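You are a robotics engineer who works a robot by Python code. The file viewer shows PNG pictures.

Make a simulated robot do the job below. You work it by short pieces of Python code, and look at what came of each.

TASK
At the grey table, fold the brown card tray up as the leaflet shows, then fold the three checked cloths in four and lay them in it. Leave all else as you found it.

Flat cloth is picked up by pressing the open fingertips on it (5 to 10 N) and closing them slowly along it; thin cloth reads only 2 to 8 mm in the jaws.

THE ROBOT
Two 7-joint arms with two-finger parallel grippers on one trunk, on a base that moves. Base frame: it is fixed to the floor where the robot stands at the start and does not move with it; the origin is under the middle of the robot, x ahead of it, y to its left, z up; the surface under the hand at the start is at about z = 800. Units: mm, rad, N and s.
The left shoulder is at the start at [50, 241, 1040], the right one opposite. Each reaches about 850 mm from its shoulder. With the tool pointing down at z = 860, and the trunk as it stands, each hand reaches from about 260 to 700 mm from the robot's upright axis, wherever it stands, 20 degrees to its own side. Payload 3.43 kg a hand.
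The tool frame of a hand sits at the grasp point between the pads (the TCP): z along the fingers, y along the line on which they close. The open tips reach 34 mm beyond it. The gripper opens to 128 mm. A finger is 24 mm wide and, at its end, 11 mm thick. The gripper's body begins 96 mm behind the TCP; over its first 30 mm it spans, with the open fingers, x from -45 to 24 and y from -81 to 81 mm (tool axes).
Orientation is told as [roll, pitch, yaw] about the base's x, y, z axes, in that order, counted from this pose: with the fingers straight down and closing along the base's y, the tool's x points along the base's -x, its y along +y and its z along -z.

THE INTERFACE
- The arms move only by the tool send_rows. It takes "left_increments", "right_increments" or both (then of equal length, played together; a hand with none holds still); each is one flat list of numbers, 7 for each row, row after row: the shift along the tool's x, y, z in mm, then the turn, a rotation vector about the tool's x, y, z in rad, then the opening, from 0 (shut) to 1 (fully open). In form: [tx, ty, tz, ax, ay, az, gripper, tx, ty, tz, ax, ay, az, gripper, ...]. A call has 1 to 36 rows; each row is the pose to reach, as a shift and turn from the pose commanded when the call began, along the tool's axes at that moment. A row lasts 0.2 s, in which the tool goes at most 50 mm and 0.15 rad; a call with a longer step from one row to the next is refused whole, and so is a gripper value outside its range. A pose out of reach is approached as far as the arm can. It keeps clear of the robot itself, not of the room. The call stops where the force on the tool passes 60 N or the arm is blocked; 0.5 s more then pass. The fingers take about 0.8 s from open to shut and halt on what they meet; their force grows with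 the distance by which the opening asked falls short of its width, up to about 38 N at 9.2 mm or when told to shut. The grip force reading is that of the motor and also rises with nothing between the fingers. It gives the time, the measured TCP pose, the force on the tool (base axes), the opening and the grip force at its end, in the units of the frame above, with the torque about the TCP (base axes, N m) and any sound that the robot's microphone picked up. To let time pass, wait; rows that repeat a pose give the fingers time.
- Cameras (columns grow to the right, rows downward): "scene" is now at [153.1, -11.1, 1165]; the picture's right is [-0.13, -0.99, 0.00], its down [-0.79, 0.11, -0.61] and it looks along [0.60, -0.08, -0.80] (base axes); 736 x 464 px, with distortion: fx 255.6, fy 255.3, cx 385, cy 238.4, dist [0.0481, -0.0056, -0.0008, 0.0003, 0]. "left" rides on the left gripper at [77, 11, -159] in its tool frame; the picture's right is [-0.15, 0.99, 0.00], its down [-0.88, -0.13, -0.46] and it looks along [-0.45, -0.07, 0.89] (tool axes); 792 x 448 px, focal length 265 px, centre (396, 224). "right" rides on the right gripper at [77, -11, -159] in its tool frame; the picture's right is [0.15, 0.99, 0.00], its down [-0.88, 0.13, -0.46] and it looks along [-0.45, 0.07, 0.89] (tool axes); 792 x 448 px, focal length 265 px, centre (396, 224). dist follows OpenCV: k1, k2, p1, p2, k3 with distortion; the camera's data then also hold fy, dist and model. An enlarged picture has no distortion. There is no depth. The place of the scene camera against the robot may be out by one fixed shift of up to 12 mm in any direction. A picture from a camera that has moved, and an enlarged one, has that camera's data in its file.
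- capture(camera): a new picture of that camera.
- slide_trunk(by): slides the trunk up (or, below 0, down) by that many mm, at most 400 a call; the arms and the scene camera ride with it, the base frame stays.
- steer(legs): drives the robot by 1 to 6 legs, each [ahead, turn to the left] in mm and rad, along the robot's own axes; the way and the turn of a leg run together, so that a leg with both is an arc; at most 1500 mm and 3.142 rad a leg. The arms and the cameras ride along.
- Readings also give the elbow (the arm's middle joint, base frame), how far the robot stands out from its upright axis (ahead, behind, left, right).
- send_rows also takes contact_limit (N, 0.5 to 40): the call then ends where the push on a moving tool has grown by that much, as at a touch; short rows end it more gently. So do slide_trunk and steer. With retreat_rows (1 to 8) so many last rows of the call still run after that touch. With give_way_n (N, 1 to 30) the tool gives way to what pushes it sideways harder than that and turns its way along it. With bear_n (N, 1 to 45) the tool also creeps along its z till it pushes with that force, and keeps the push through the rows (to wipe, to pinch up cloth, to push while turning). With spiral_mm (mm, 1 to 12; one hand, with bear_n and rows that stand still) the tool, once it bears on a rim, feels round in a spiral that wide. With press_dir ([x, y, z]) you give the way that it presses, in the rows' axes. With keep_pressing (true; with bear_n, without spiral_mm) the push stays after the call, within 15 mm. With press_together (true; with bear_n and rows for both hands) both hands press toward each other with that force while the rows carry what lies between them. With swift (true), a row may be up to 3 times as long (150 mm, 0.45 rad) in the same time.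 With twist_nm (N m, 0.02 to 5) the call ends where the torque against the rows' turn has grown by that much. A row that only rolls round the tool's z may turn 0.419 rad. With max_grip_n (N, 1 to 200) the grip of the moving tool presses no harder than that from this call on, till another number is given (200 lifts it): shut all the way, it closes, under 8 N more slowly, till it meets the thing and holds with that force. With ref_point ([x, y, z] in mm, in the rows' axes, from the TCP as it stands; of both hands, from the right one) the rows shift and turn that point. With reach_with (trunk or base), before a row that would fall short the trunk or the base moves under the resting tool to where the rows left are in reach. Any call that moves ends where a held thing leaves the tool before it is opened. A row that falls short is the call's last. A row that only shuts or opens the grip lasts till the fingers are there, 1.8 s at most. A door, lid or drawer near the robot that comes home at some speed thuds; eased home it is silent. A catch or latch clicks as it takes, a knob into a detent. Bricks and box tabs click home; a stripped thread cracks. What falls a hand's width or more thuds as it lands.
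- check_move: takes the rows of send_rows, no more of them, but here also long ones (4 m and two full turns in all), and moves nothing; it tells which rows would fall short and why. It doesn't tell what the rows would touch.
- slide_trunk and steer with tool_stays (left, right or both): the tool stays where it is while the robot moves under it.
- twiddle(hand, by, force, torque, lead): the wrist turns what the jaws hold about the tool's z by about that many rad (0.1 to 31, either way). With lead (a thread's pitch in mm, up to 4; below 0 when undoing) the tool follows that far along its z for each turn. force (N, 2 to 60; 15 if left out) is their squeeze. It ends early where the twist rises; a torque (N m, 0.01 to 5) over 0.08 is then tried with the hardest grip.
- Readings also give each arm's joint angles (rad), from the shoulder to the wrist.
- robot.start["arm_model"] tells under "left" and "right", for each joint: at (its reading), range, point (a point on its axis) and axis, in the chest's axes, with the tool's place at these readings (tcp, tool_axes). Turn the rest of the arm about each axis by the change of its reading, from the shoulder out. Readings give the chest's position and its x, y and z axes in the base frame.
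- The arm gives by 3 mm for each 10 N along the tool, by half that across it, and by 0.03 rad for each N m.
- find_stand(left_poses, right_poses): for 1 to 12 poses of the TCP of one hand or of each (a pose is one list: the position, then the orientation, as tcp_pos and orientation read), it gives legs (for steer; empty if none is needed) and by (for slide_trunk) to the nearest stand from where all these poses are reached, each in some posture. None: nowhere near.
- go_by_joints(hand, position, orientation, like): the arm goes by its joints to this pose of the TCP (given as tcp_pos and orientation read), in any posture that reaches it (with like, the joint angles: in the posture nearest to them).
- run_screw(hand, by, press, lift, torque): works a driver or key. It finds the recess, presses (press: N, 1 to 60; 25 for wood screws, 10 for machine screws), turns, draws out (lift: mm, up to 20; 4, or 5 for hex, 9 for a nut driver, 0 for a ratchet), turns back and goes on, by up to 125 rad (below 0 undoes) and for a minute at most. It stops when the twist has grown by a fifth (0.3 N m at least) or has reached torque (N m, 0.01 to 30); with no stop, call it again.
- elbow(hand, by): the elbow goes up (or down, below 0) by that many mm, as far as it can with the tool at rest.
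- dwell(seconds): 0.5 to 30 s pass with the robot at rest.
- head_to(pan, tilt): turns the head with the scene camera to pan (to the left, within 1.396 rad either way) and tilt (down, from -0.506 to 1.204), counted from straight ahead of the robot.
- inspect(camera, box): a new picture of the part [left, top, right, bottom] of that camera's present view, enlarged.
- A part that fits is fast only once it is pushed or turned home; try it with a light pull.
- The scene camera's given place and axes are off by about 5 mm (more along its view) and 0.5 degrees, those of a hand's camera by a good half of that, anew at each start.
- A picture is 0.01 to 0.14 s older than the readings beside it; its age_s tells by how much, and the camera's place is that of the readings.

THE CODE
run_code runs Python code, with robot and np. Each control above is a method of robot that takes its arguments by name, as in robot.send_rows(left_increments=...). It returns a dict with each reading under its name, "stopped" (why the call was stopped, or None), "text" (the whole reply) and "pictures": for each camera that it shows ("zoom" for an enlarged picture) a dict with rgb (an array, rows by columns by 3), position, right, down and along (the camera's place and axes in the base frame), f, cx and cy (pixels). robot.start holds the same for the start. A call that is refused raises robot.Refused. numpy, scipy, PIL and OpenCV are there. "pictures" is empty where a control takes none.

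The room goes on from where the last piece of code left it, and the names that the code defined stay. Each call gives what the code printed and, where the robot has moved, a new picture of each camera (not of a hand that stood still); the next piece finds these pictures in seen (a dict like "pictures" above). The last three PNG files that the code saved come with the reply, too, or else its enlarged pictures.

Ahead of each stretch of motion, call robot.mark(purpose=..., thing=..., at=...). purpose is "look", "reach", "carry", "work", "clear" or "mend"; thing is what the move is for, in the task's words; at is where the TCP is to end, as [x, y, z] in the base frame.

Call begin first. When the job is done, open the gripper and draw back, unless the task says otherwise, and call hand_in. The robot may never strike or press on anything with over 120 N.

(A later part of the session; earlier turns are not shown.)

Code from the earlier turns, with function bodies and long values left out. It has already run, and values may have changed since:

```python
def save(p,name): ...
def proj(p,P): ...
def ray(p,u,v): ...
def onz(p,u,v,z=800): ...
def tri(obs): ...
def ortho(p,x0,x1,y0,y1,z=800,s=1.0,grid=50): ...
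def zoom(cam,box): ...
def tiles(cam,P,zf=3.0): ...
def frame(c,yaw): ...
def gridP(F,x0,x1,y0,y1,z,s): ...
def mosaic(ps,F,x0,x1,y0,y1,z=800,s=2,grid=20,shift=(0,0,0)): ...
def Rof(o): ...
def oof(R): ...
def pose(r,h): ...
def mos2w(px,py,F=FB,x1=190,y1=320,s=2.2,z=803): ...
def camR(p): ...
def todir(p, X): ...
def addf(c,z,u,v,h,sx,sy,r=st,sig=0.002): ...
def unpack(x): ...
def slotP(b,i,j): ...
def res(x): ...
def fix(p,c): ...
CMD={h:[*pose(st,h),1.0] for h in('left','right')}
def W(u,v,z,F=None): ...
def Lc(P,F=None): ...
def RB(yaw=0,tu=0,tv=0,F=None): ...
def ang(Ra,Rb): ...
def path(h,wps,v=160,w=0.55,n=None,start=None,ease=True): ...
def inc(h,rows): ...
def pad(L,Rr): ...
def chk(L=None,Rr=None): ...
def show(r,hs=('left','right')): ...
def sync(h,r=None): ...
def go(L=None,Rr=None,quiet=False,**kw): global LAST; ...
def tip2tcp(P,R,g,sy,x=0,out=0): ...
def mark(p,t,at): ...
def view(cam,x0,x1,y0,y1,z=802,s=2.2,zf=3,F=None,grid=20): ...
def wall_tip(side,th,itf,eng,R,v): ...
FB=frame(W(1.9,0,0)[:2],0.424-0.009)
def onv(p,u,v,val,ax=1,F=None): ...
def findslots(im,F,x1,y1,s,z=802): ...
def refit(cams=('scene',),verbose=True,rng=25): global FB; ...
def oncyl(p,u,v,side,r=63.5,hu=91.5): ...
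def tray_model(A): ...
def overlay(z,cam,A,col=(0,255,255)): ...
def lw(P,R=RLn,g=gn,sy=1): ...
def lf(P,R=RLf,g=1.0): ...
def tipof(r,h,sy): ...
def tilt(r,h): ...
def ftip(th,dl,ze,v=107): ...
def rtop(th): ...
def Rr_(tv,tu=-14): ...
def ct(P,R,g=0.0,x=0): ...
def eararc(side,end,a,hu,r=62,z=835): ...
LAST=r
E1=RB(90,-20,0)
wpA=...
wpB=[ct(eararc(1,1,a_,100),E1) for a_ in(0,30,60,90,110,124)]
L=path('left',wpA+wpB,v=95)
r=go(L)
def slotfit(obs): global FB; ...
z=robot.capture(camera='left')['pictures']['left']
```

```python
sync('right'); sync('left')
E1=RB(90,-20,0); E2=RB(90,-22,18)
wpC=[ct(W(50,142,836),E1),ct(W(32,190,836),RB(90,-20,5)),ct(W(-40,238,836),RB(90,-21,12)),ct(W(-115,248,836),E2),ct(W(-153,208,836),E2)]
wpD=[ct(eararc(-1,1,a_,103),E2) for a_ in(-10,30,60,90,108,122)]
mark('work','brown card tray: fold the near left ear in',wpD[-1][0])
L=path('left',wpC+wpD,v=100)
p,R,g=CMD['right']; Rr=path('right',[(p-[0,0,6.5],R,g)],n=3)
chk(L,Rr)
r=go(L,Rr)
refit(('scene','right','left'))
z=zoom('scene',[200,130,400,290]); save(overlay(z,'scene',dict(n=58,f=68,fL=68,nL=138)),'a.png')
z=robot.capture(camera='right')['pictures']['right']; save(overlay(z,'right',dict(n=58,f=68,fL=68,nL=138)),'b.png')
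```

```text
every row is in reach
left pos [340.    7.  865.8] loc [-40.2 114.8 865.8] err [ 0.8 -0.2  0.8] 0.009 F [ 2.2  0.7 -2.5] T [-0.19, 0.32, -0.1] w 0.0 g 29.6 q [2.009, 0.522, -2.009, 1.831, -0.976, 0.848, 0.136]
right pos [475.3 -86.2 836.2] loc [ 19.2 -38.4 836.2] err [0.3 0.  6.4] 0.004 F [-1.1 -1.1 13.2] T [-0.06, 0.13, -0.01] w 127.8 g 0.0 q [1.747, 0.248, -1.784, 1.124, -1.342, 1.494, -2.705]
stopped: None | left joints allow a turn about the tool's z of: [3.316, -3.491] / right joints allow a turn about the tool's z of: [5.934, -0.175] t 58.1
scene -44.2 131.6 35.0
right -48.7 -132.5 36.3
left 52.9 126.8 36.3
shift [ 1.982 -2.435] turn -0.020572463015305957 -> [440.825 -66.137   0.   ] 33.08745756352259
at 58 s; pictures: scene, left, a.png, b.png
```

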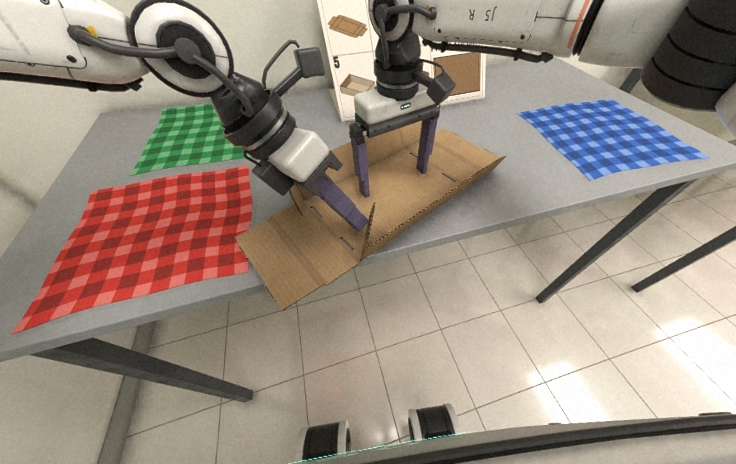

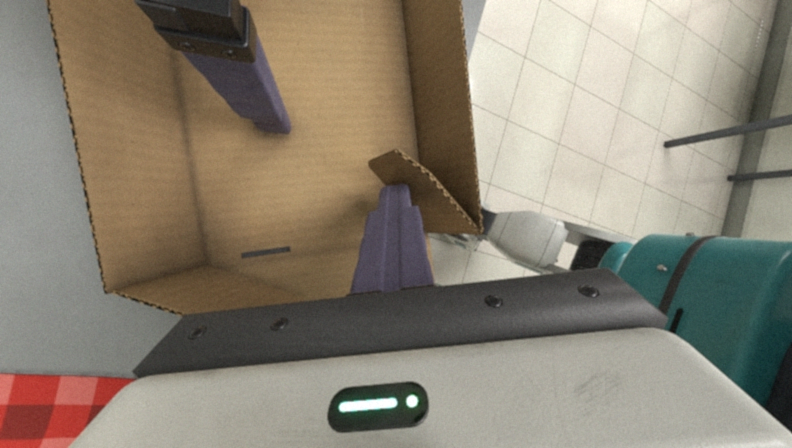

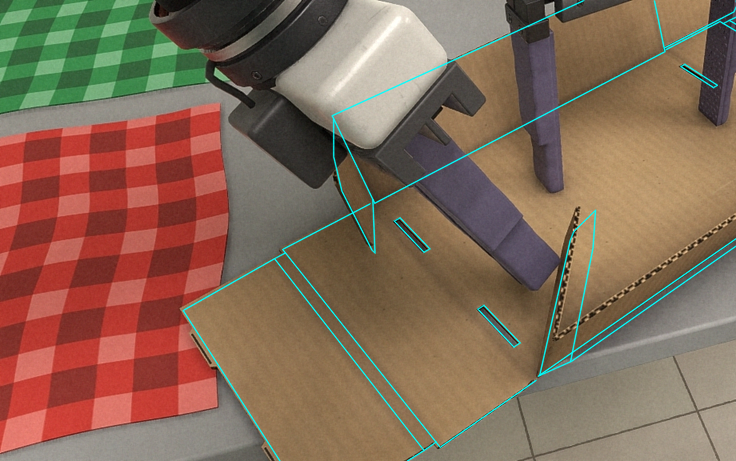

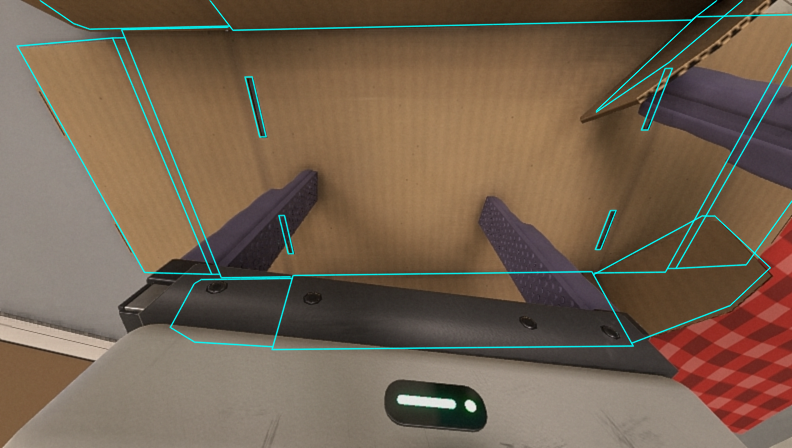

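```python
E3=RB(90,-35,12)
def flap_tip(end,ph,u,eng=22,lean=35,itf=2):
    t=np.radians(ph); l=np.radians(lean)
    if ph<=90-lean: v=138+(131.5-itf)*np.cos(t)+2.5*np.sin(t)-eng*np.sin(l); z=800+(131.5-itf)*np.sin(t)-eng*np.cos(l)
    else: rr=131.5-itf-eng; v=138+rr*np.cos(t)+2.5*np.sin(t); z=802.3+rr*np.sin(t)-2.5*np.cos(t)
    return W(u,end*v,z)
wp=[ct(W(-38,150,836),E2),ct(W(-48,205,834),RB(90,-27,16)),ct(W(-66,275,824),E3,x=12),ct(W(-68,282,806),E3,x=12),ct(W(-68,274,788),E3,x=12),ct(W(-68,262,779),E3,x=12)]
mark('reach','brown card tray: under the left end flap',wp[-1][0])
L=path('left',wp,v=100); 
wp2=[ct(flap_tip(1,ph,-66),E3,x=12) for ph in(2,12,24,36,46)]
L2=path('left',wp2,v=60,start=L[-1]); chk(L+L2[::2])
r=go(L)
z=zoom('scene',[200,190,400,330]); save(overlay(z,'scene',dict(n=58,f=68,fL=68,nL=68)),'a.png')
```

```text
left hand would fall short: row 11 (row 11: joint 4 at its end (1 is at the shoulder); short by 7.0 mm and 0.0 rad; another posture of the arm reaches the last pose; with reach_with the robot looks for a place from which the rows are in reach)
left pos [222.5 155.9 837.3] loc [-61.7 305.2 837.3] err [-6.  12.7 37.8] 0.006 F [ 0.6 -1.3 -1.3] T [0.04, 0.19, -0.2] w 0.0 g 29.2 q [2.061, 1.412, -2.149, 2.512, -1.435, 0.833, 0.086]
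stopped: None | left hand out of reach, approached as far as the arm can: row 11 (row 11: joint 4 at its end (1 is at the shoulder); short by 7.0 mm and 0.0 rad) / left joints allow a turn about the tool's z of: [2.967, -2.793] t 60.9
at 61 s; pictures: scene, left, a.png
```

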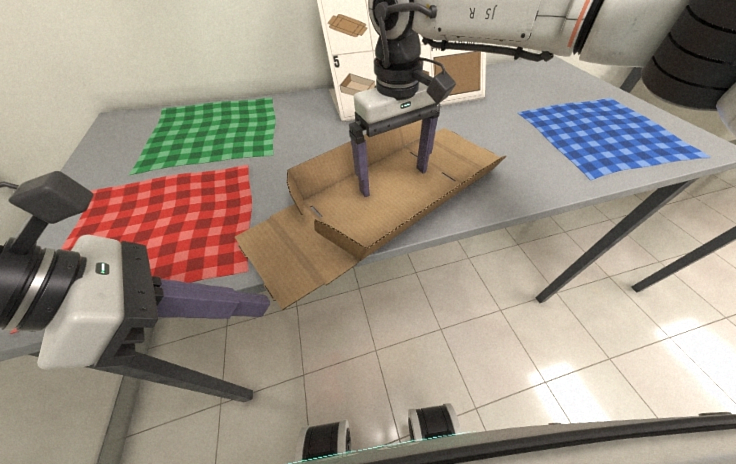

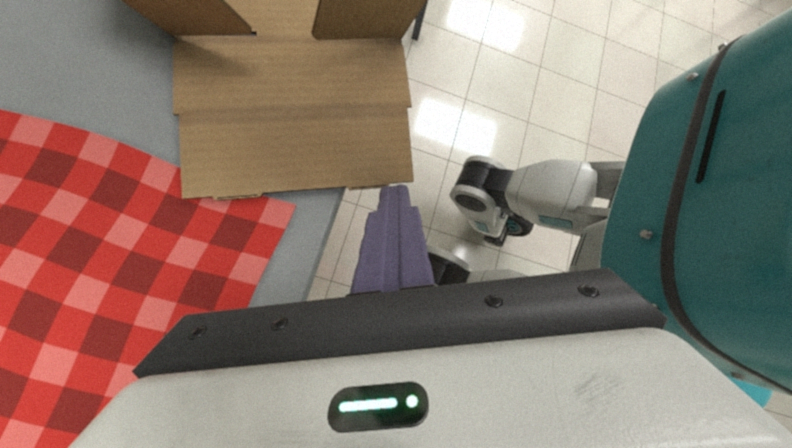

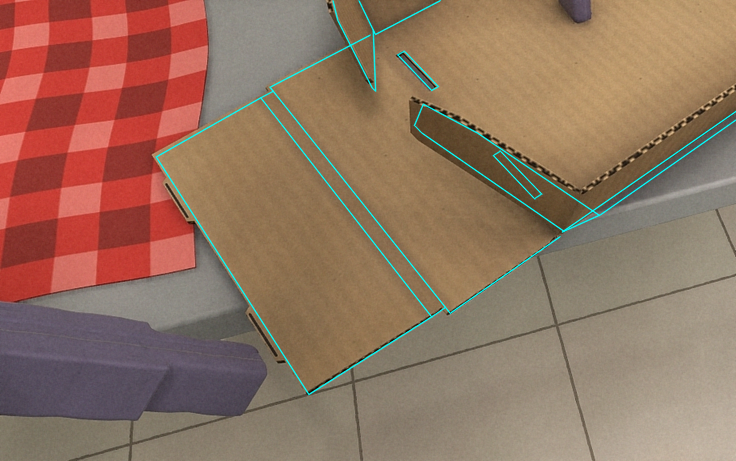

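```python
_go=go
def go(L=None,Rr=None,**kw):
    r=_go(L,Rr,**kw)
    if 'out of reach' in r['text']:
        print('!!! SHORT')
        for h,x in(('left',L),('right',Rr)):
            if x: sync(h,r)
    return r
def ok(L=None,Rr=None):
    L,Rr=pad(L,Rr); n=len(L or Rr); k=int(np.ceil(n/35)); idx=sorted(set(list(range(0,n,k))+[n-1]))[-36:]; kw={}
    if L: kw['left_increments']=inc('left',[L[i] for i in idx])
    if Rr: kw['right_increments']=inc('right',[Rr[i] for i in idx])
    t=robot.check_move(**kw)['text']
    if 'every row is in reach' not in t: print(t); return False
    return True
sync('left')
E3=RB(90,-35,18)
wp=[ct(W(-68,282,802),E3,x=12),ct(W(-68,274,788),E3,x=12),ct(W(-68,262,779),E3,x=12)]
wp2=[ct(flap_tip(1,ph,-66),E3,x=12) for ph in(3,12,24,36,46)]
mark('work','brown card tray: fold the left end wall up',wp2[-1][0])
L=path('left',wp+wp2,v=60)
if ok(L):
    r=go(L+[L[-1]]); show(r,['right'])
    z=zoom('scene',[200,150,400,310]); save(overlay(z,'scene',dict(n=68,f=68,fL=68,nL=68,L=(45,0,0))),'a.png')
    z=zoom('right',[500,0,792,330]); save(z,'b.png')
```

```text
left pos [256.3 108.5 895.6] loc [-59.3 247.1 895.6] err [-0.1  0.6  0.5] 0.004 F [ 3.2 -0.  -4.3] T [-0.53, 0.39, -0.51] w 0.0 g 29.1 q [2.028, 1.166, -1.915, 2.342, -1.166, 0.859, 0.154]
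stopped: None | left joints allow a turn about the tool's z of: [3.142, -3.142] t 64.2
right pos [475.3 -86.2 836.2] loc [ 17.9 -35.6 836.2] err [0.3 0.  6.4] 0.004 F [-0.9 -1.8 13.4] T [-0.08, 0.21, 0.0] w 127.8 g 0.1 q [1.749, 0.248, -1.784, 1.122, -1.342, 1.497, -2.705]
stopped: None | left joints allow a turn about the tool's z of: [3.142, -3.142] t 64.2
at 64 s; pictures: scene, left, a.png, b.png
```

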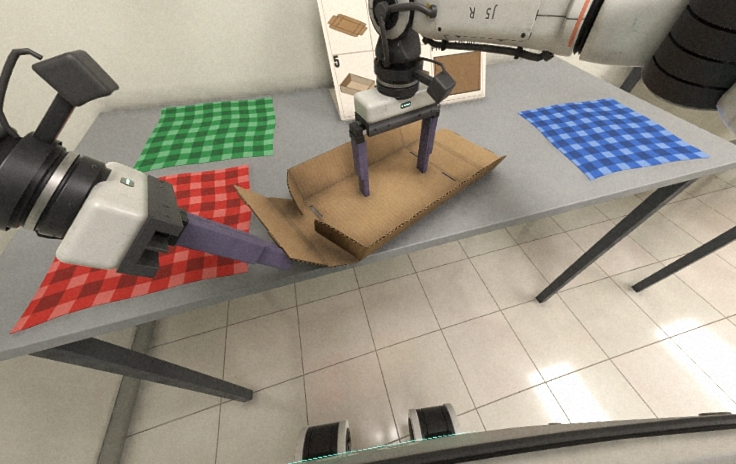

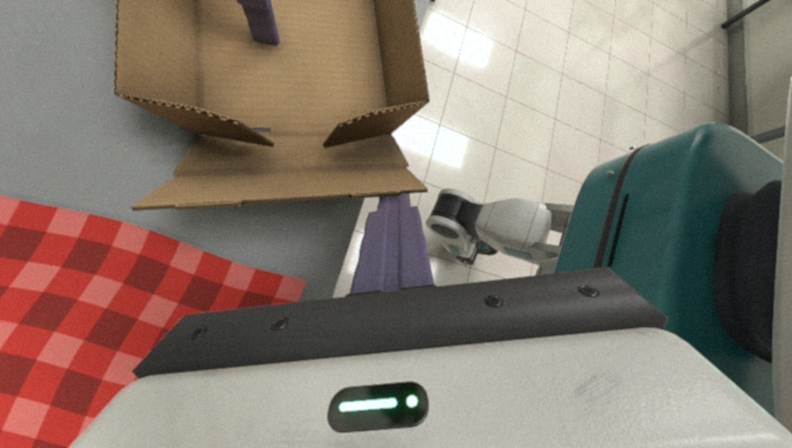

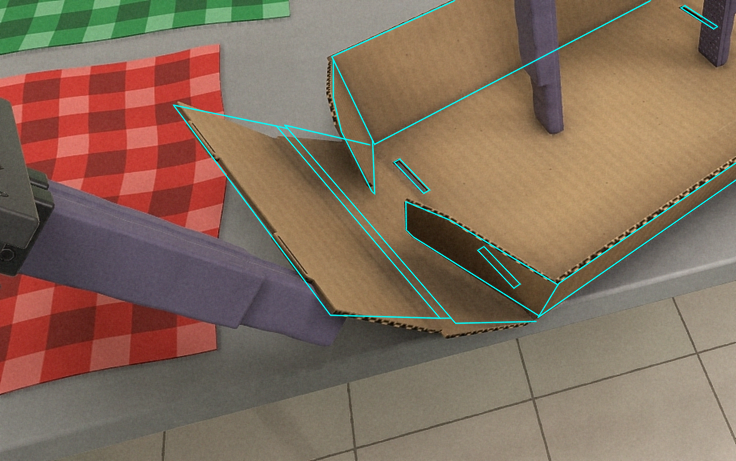

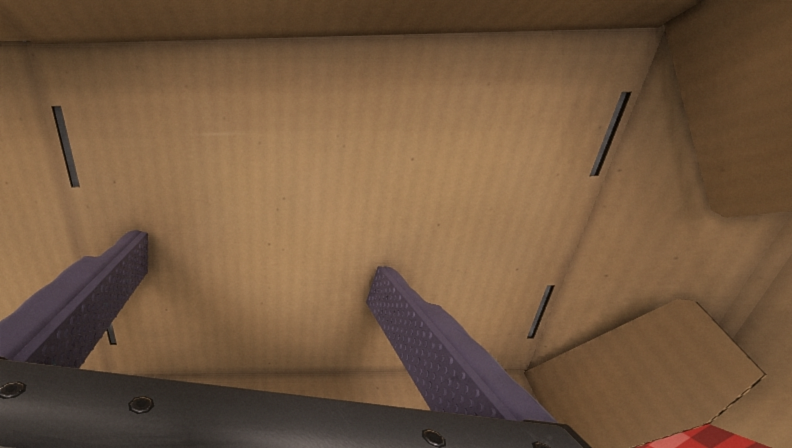

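```python
wp2=[ct(flap_tip(1,ph,-64),E3,x=12) for ph in(55,68,82,96)]
L=path('left',wp2,v=55)
if ok(L):
    r=go(L+[L[-1]]); show(r,['right'])
    z=zoom('scene',[220,130,420,290]); save(overlay(z,'scene',dict(n=68,f=68,fL=90,nL=90,L=(88,10,10))),'a.png')
    z=robot.capture(camera='right')['pictures']['right']; save(overlay(z,'right',dict(n=68,f=68,fL=90,nL=90,L=(88,10,10))),'b.png')
```

```text
left pos [305.8  36.  931. ] loc [-57.4 159.3 931. ] err [-0.3  0.7  1.6] 0.003 F [ 0.5  0.3 -3.1] T [-0.41, 0.3, -0.26] w 0.0 g 29.7 q [2.04, 0.833, -1.85, 2.115, -1.105, 0.812, 0.258]
stopped: None | left joints allow a turn about the tool's z of: [3.316, -3.491] t 66.5
right pos [475.3 -86.2 836.2] loc [ 17.9 -35.6 836.2] err [0.3 0.  6.4] 0.004 F [-0.8 -1.6 13.5] T [-0.04, 0.22, -0.03] w 127.8 g 0.0 q [1.747, 0.248, -1.784, 1.122, -1.342, 1.496, -2.705]
stopped: None | left joints allow a turn about the tool's z of: [3.316, -3.491] t 66.5
at 67 s; pictures: scene, left, a.png, b.png
```

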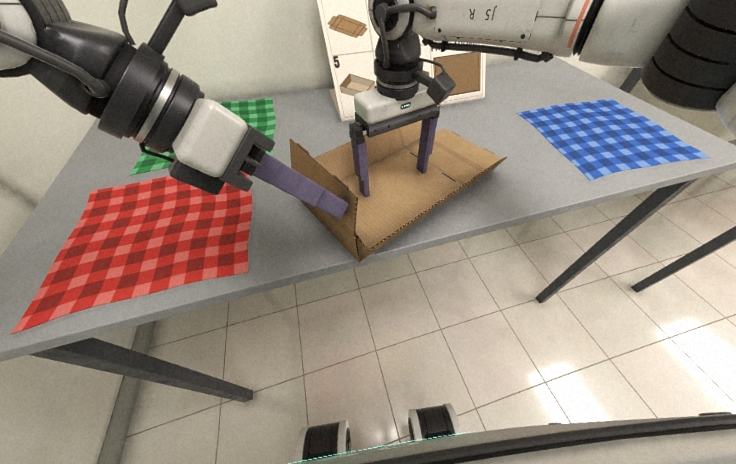

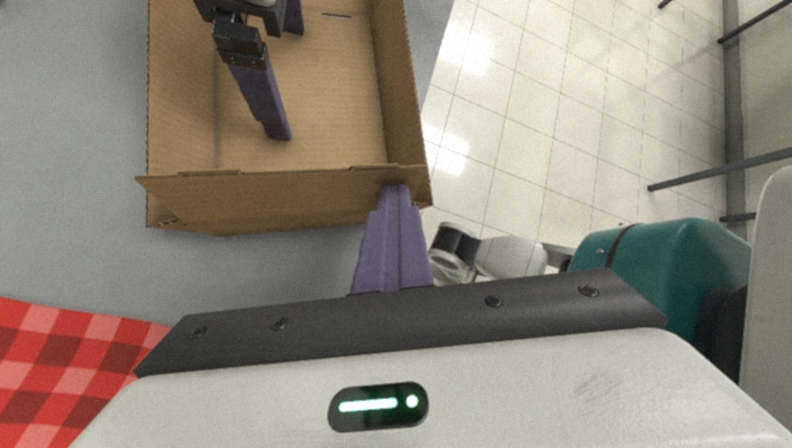

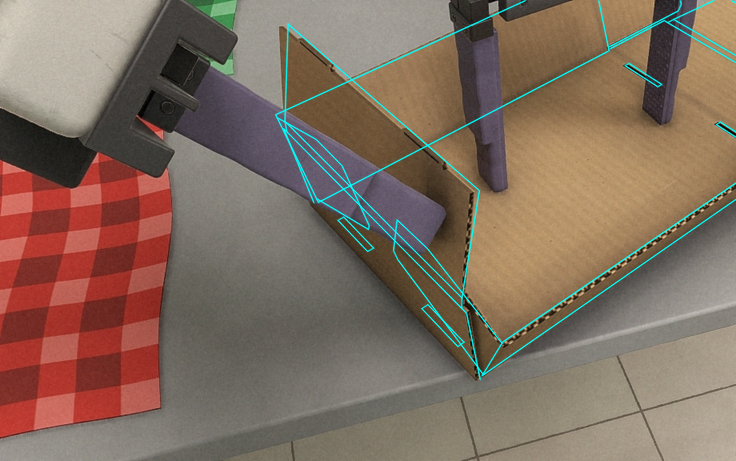

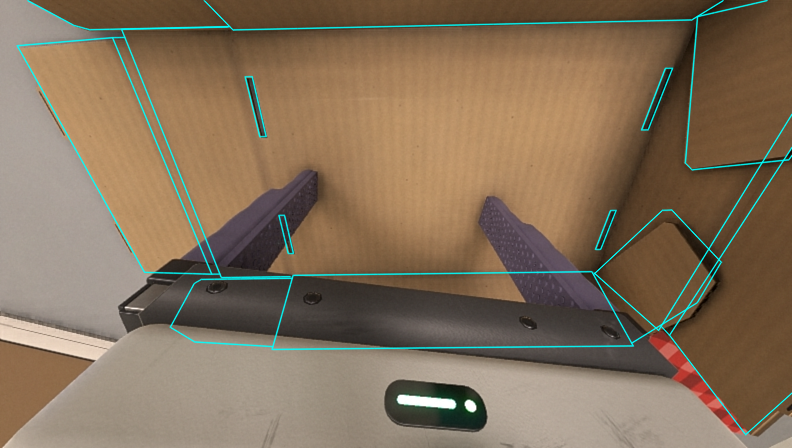

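```python
wp2=[ct(flap_tip(1,103,-62),E3,x=12)]
L=path('left',wp2,v=50)
L+=path('left',[ct(flap_tip(1,ph,-62),E3,x=12) for ph in(88,72)]+[ct(W(-60,205,915),RB(90,-30,14),x=12),ct(W(-55,205,950),RB(90,-22,8),x=12)],v=100,start=L[-1])
mark('clear','brown card tray: left end wall',L[-1][0])
if ok(L):
    r=go(L)
    z=zoom('scene',[220,130,420,290]); save(overlay(z,'scene',dict(n=68,f=68,fL=80,nL=80,L=(66,5,5))),'a.png')
```

```text
left pos [273.6  97.8 977.1] loc [-50.6 228.6 977.1] err [0.6 0.2 0.3] 0.007 F [ 0.8 -0.6 -2.5] T [-0.26, 0.05, -0.17] w 0.0 g 29.7 q [2.271, 0.864, -1.815, 2.129, -0.993, 1.185, 0.241]
stopped: None | left joints allow a turn about the tool's z of: [3.316, -3.316] t 69.7
at 70 s; pictures: scene, left, a.png
```

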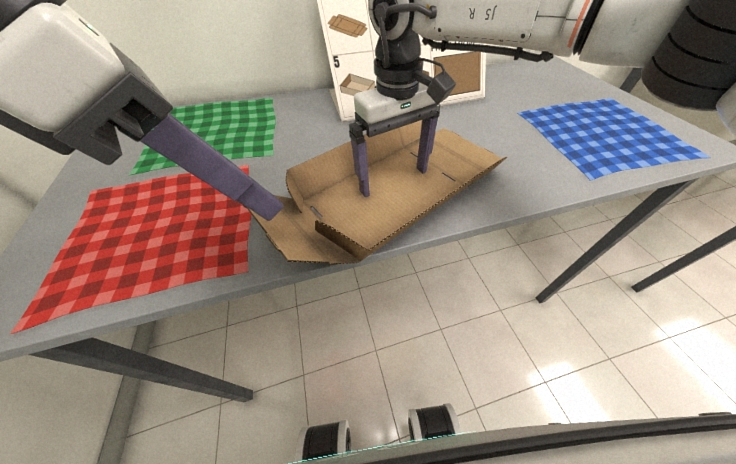

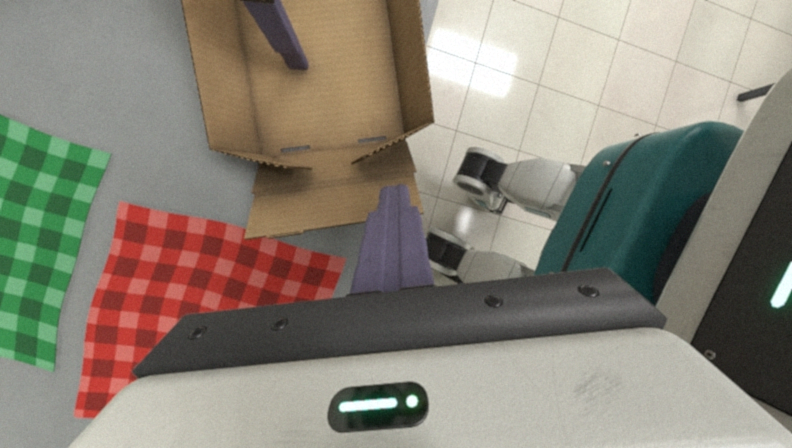

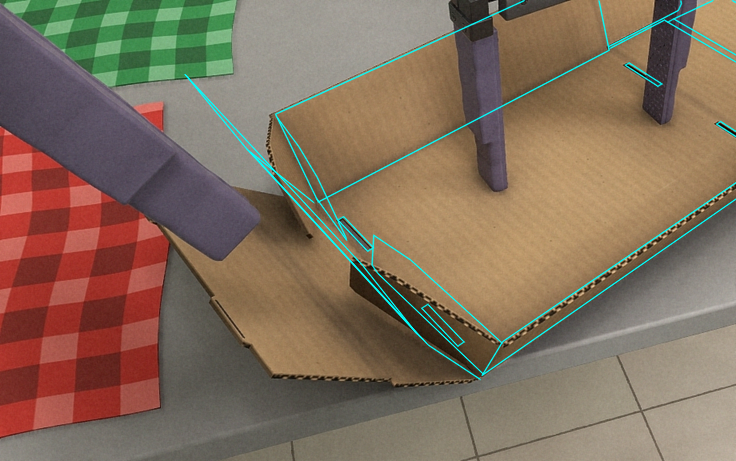

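```python
z=zoom('scene',[220,150,400,280]); save(np.vstack([overlay(z,'scene',dict(n=68,f=67,fL=68,nL=68,L=a_)) for a_ in((38,2,2),(42,0,0))]),'a.png')
z=zoom('left',[190,90,450,250]); save(overlay(z,'left',dict(n=68,f=67,fL=68,nL=68,L=(38,2,2))),'b.png')
```

```text
at 70 s; pictures: a.png, b.png
```

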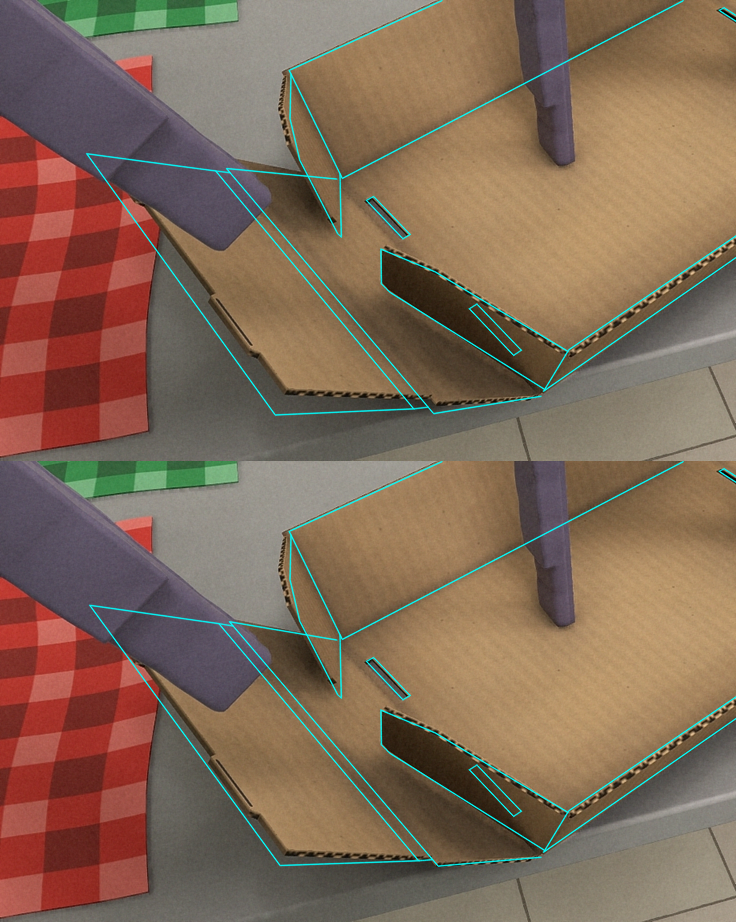

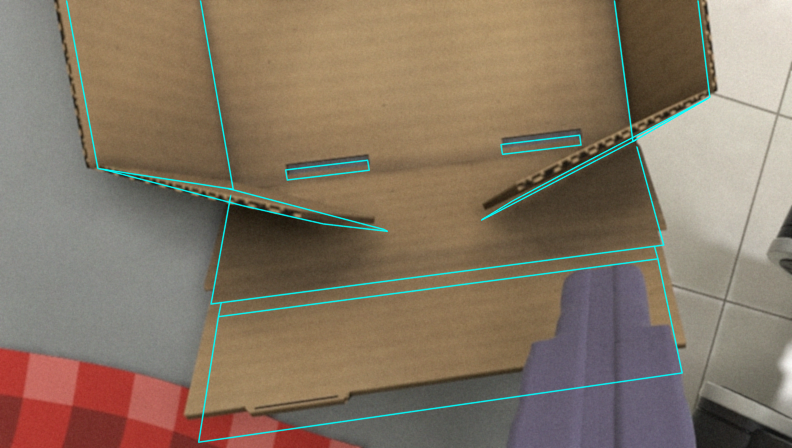

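```python
def yawof(F): return np.arctan2(F[1][1,0],F[1][0,0])
def carry_frames(F0,F1,n):
    a0,a1=yawof(F0),yawof(F1); d=(a1-a0+np.pi)%(2*np.pi)-np.pi
    return [frame(F0[0][:2]+(F1[0][:2]-F0[0][:2])*s,a0+d*s) for s in np.arange(1,n+1)/n]
FT=frame([407,15],np.radians(-10))
p,R,g=CMD['right']; pl=Lc(p); Rl=FB[1].T@R
wp=[(W(*pl,F),F[1]@Rl,g) for F in carry_frames(FB,FT,5)]
Rr=path('right',wp,v=80,w=.38)
L=path('left',[(W(-64,175,975,FT),RB(90,-15,4,FT),1.0)],n=len(Rr))
mark('work','brown card tray: slide it round so the right end flap overhangs',wp[-1][0])
if ok(L,Rr):
    r=go(L,Rr)
    FB=FT
    z=robot.capture(camera='right')['pictures']['right']; save(overlay(z,'right',dict(n=68,f=67,fL=68,nL=68,L=(46,0,0))),'b.png')
```

```text
left pos [375.9 198.3 974.9] loc [ 90.  257.  974.9] err [ 1.5 -0.2 -0.1] 0.006 F [ 0.9 -1.9 -4.1] T [0.03, 0.33, -0.13] w 127.8 g 0.0 q [2.056, 0.771, -1.77, 1.524, -0.974, 1.639, -0.963]
right pos [420.  -23.6 836.2] loc [  5.8  47.  836.2] err [ 1.7 -0.6  6.4] 0.010 F [ 0.2 -4.4 14.4] T [-0.08, 0.14, 0.47] w 127.8 g 0.1 q [1.791, 0.18, -1.801, 1.304, -1.309, 1.452, -1.731]
stopped: None | left joints allow a turn about the tool's z of: [2.094, -4.189] / right joints allow a turn about the tool's z of: [5.061, -1.222] t 72.4
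at 72 s; pictures: scene, right, left, b.png
```

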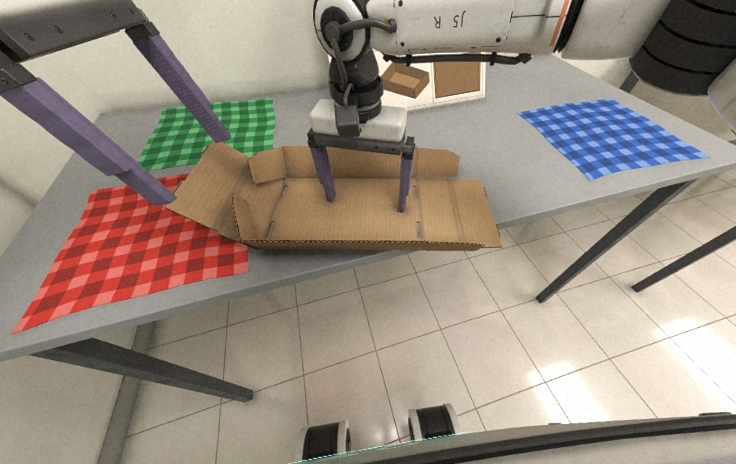

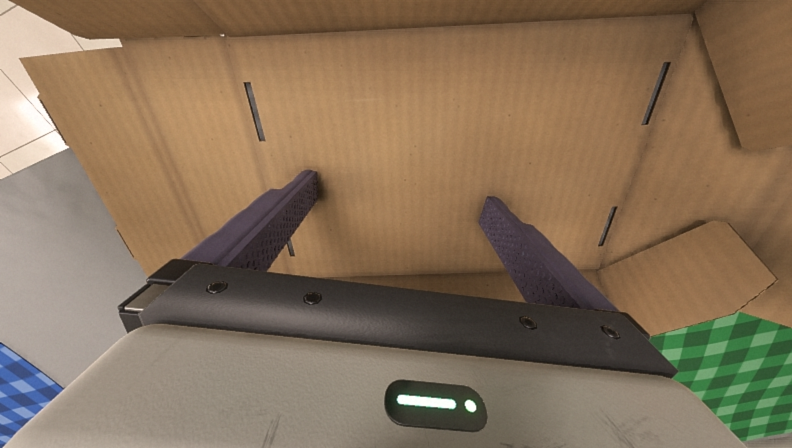

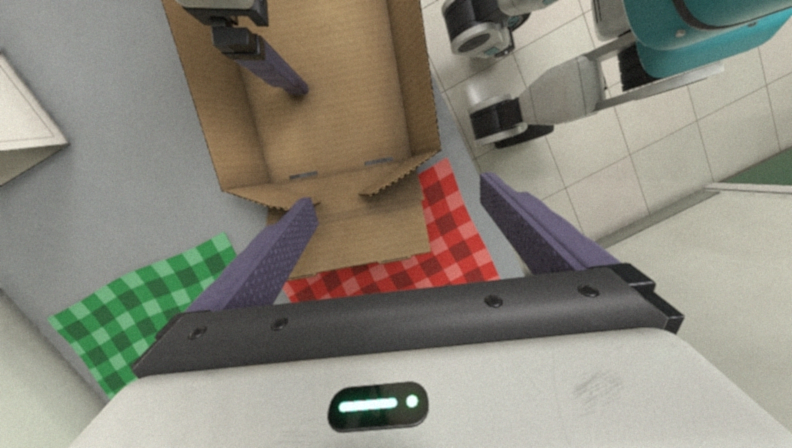

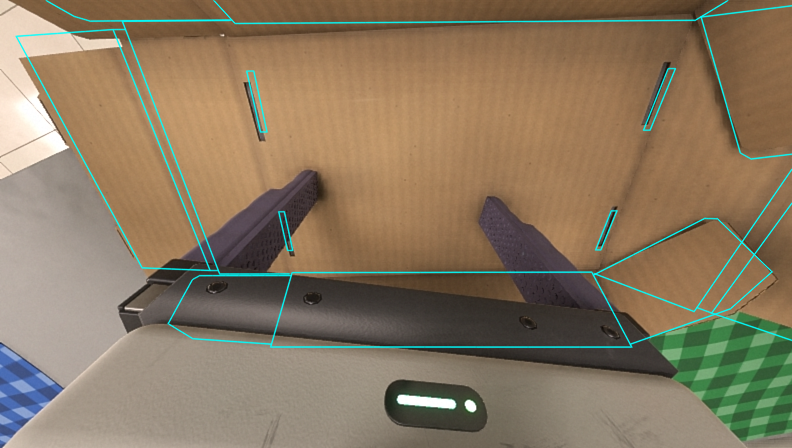

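```python
refit(('scene','right','left'))
save(view('right',-160,120,-330,-80,800,3),'a.png')
save(view('scene',-200,200,-340,300,800,2),'b.png')
```

```text
scene -43.1 -134.4 34.7
scene -52.8 129.3 34.7
right -42.2 -134.9 36.0
left 44.5 130.9 36.0
left -52.8 127.4 36.3
shift [ 0.92  -1.671] turn 0.03716739848558225 -> [407.616  13.195   0.   ] -7.870464931295209
at 72 s; pictures: a.png, b.png
```

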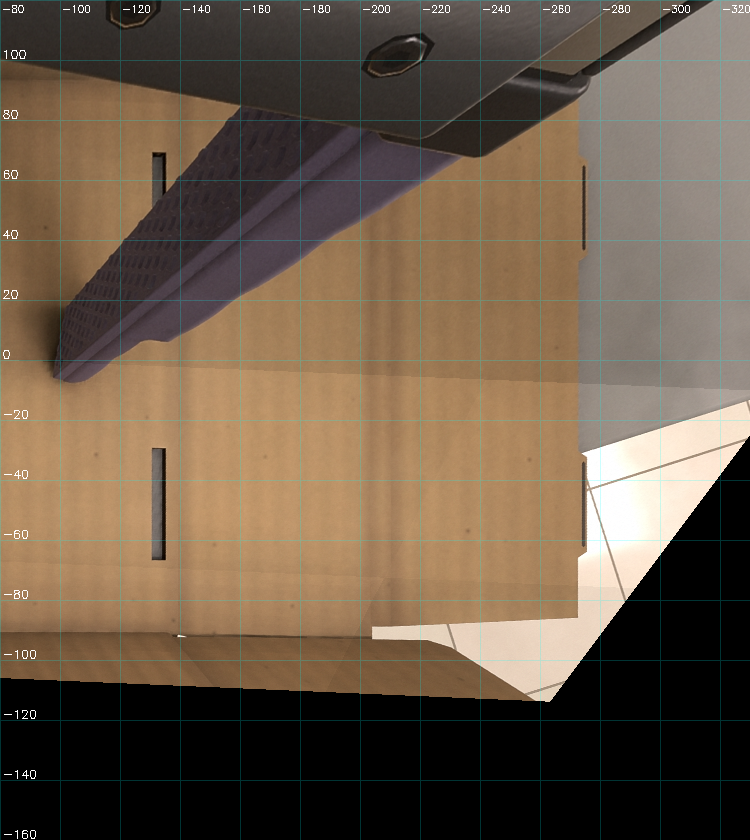

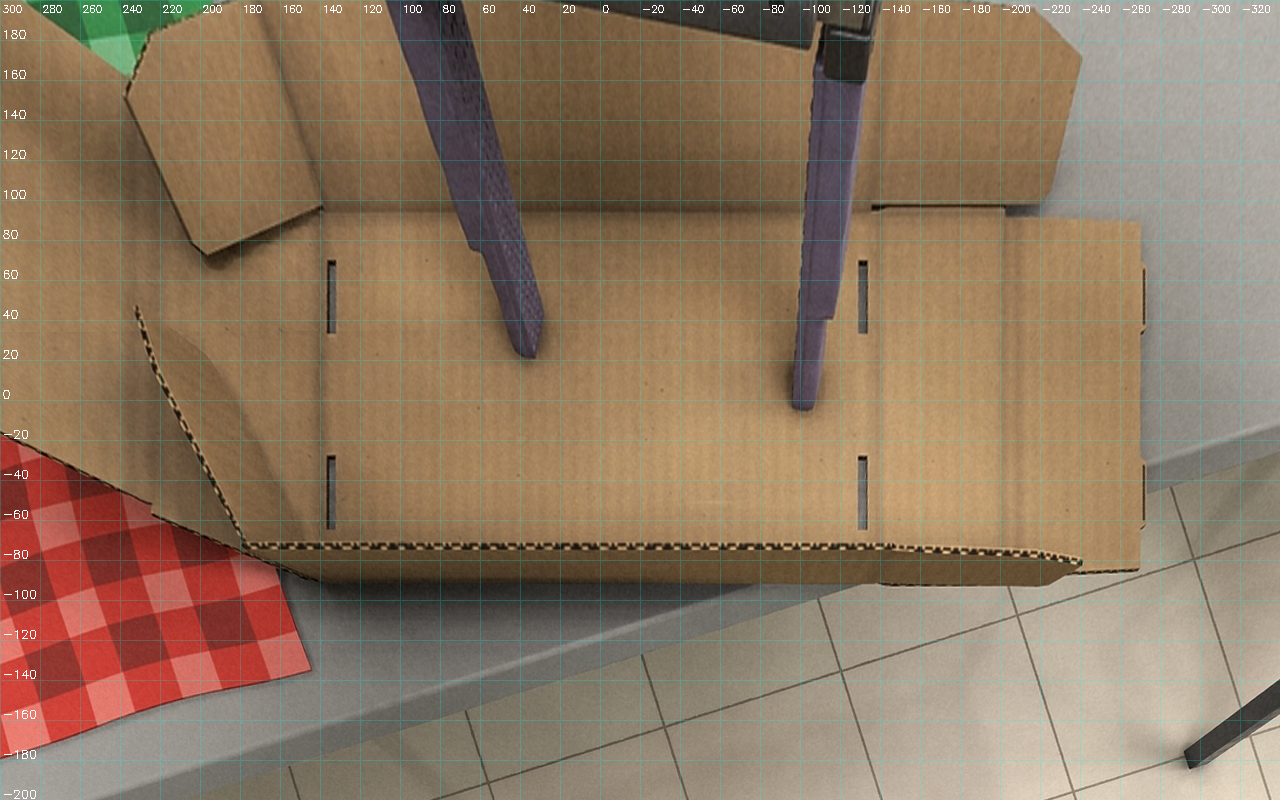

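```python
HL=RB(90,-15,4); G1=RB(0,20,0); G2=RB(0,20,8)
def hl(u,v,z,g=1.0,R=None):
    R=HL if R is None else R
    return (tip2tcp(W(u,v,z),R,g,-1),R,g)
Rr=path('right',[(CMD['right'][0]+[0,-3,40],CMD['right'][1],1),ct(W(45,-105,886),RB(0,8,0),.35),ct(W(118,-172,886),RB(0,17,0),0),ct(W(139,-190,866),G1),ct(W(137,-192,838),G1)],v=150)
L=path('left',[hl(0,85,925),hl(0,42,850),hl(0,35,812)],n=len(Rr)-1)
L=[tuple(CMD['left'])]*2+L+path('left',[hl(0,35,799.5)],n=2,start=L[-1])
mark('reach','brown card tray: floor (left hand) and far right ear (right hand)',Rr[-1][0])
if ok(L,Rr):
    r=go(L+[L[-1]],Rr)
    print(tipof(r,'left',-1),tipof(r,'left',1),tilt(r,'left'))
    refit(('scene','left'))
    z=zoom('scene',[300,120,540,280]); save(overlay(z,'scene',dict(n=68,f=67,fL=68,nL=68,L=(46,0,0))),'a.png')
```

```text
left pos [353.1  64.5 841.7] loc [-61.   43.4 841.7] err [ 1.  -0.6  4.9] 0.023 F [-4.1  2.9 12.1] T [-0.24, -0.58, 0.17] w 127.2 g 0.1 q [1.874, 0.532, -1.874, 1.719, -1.134, 1.206, -0.63]
right pos [ 515.8 -207.7  868.8] loc [ 137.4 -204.   868.8] err [ 0.4 -0.4 -1.1] 0.006 F [1.9 0.5 1. ] T [-0.16, 0.46, -0.04] w 0.0 g 27.7 q [1.689, 0.6, -1.628, 1.045, -1.192, 1.44, -2.566]
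stopped: None | left joints allow a turn about the tool's z of: [2.443, -4.014] / right joints allow a turn about the tool's z of: [5.76, -0.349] t 76.0
[  1.454  34.595 805.867] [-126.602   34.484  811.932] [ -2.606 -15.031]
code19:20: RuntimeWarning: Mean of empty slice.
  a=A-A.mean(0);b_=B-B.mean(0); th=np.arctan2((a[:,0]*b_[:,1]-a[:,1]*b_[:,0]).sum(),(a*b_).sum())
numpy/_core/_methods.py:144: RuntimeWarning: invalid value encountered in scalar divide
  ret = ret.dtype.type(ret / rcount)
Traceback (most recent call last):
  File "code45", line 13, in <module>
    refit(('scene','left'))
    ~~~~~^^^^^^^^^^^^^^^^^^
  File "code19", line 20, in refit
    a=A-A.mean(0);b_=B-B.mean(0); th=np.arctan2((a[:,0]*b_[:,1]-a[:,1]*b_[:,0]).sum(),(a*b_).sum())
                                                 ~^^^^^
IndexError: too many indices for array: array is 1-dimensional, but 2 were indexed
at 76 s; pictures: scene, right, left, 426_zoom.png, 427_zoom.png, 428_zoom.png
```

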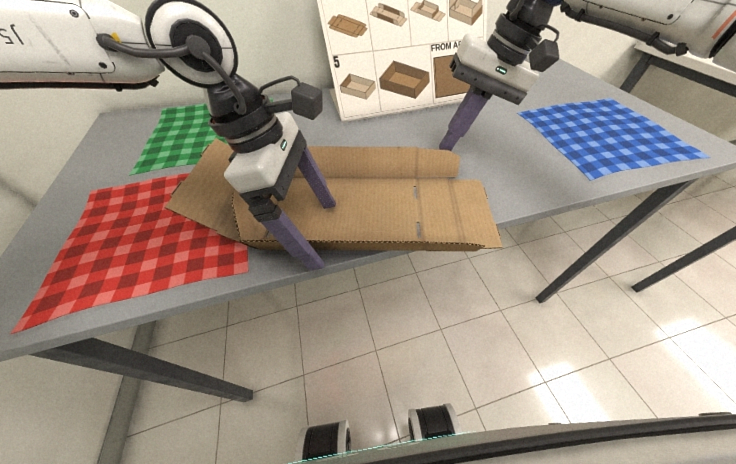

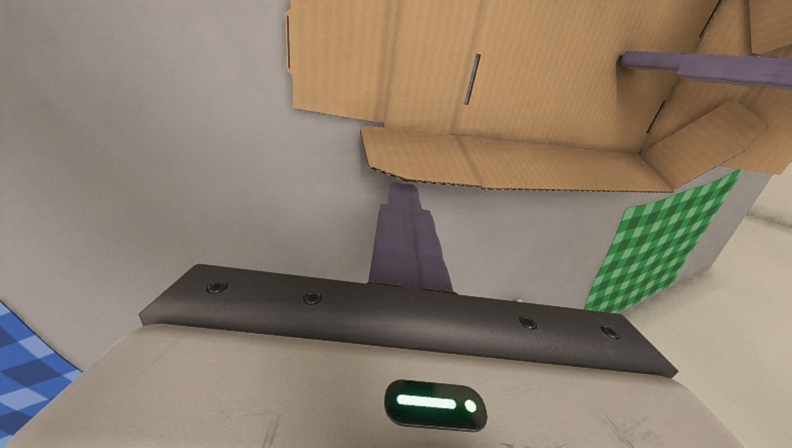

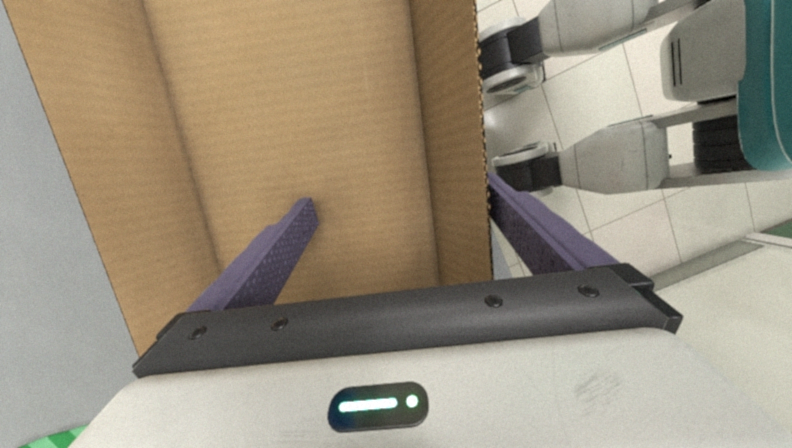

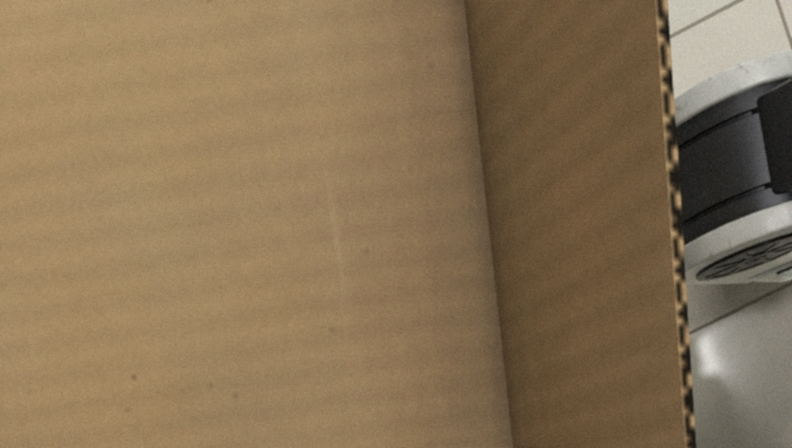

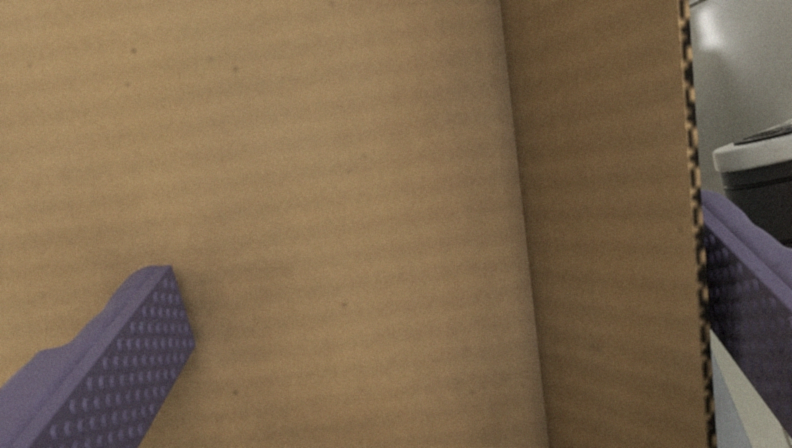

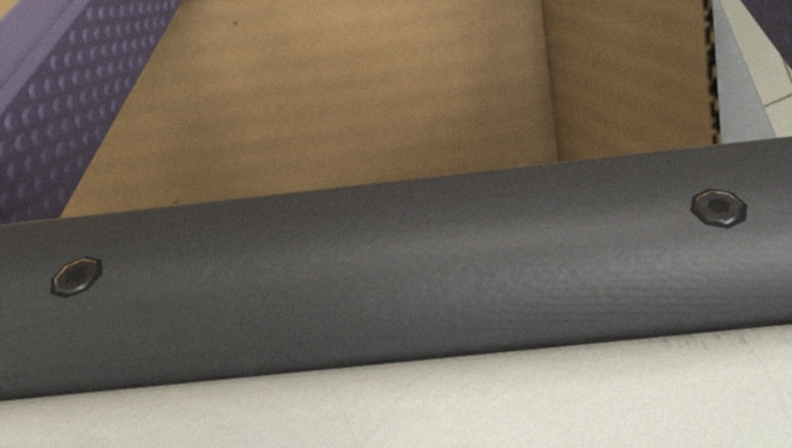

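```python
wpB=[ct(eararc(1,-1,a_,100),G1) for a_ in(0,30,60,90,108,122)]
wpC=[ct(W(38,-140,836),G1),ct(W(28,-190,836),G1),ct(W(-40,-238,836),G2),ct(W(-112,-248,836),G2),ct(W(-146,-208,836),G2)]
wpD=[ct(eararc(-1,-1,a_,101),G2) for a_ in(-8,30,60,90,108,123)]
Rr=path('right',wpB,v=95); R2_=path('right',wpC+wpD,v=105,start=Rr[-1])
if ok(None,Rr+R2_):
    mark('work','brown card tray: fold the far right ear in',wpB[-1][0])
    r=go(None,Rr)
    z=zoom('scene',[300,120,540,280]); save(overlay(z,'scene',dict(n=68,f=67,fL=68,nL=68,L=(46,0,0),fR=138)),'a.png')
    mark('work','brown card tray: fold the near right ear in',wpD[-1][0])
    r=go(None,R2_); show(r,['left'])
    z=zoom('scene',[300,120,540,280]); save(overlay(z,'scene',dict(n=68,f=67,fL=68,nL=68,L=(46,0,0),fR=68,nR=138)),'b.png')
```

```text
right pos [ 438.8 -105.9  866.3] loc [  47.2 -113.7  866.3] err [-0.1  0.6 -0.6] 0.004 F [ 0.7 -0.6  0.6] T [-0.19, 0.18, -0.21] w 0.0 g 27.5 q [1.742, 0.62, -1.676, 1.506, -1.239, 1.281, -2.154]
stopped: None | right joints allow a turn about the tool's z of: [5.585, -0.873] t 78.4
right pos [347.8 -93.3 865.8] loc [ -44.7 -113.7  865.8] err [-0.2 -0.3 -0.8] 0.003 F [ 0.3 -1.7  0. ] T [-0.01, 0.13, -0.08] w 0.0 g 27.0 q [1.747, 0.719, -1.655, 1.787, -1.175, 1.299, -1.95]
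stopped: None | right joints allow a turn about the tool's z of: [5.411, -1.047] t 83.6
left pos [354.3  64.3 841.5] loc [-59.8  43.3 841.5] err [ 2.2 -0.8  4.7] 0.024 F [-0.7  1.4  8.2] T [-0.19, -0.4, 0.06] w 127.5 g 0.0 q [1.874, 0.532, -1.874, 1.717, -1.136, 1.204, -0.63]
stopped: None | right joints allow a turn about the tool's z of: [5.411, -1.047] t 83.6
at 84 s; pictures: scene, right, a.png, b.png
```

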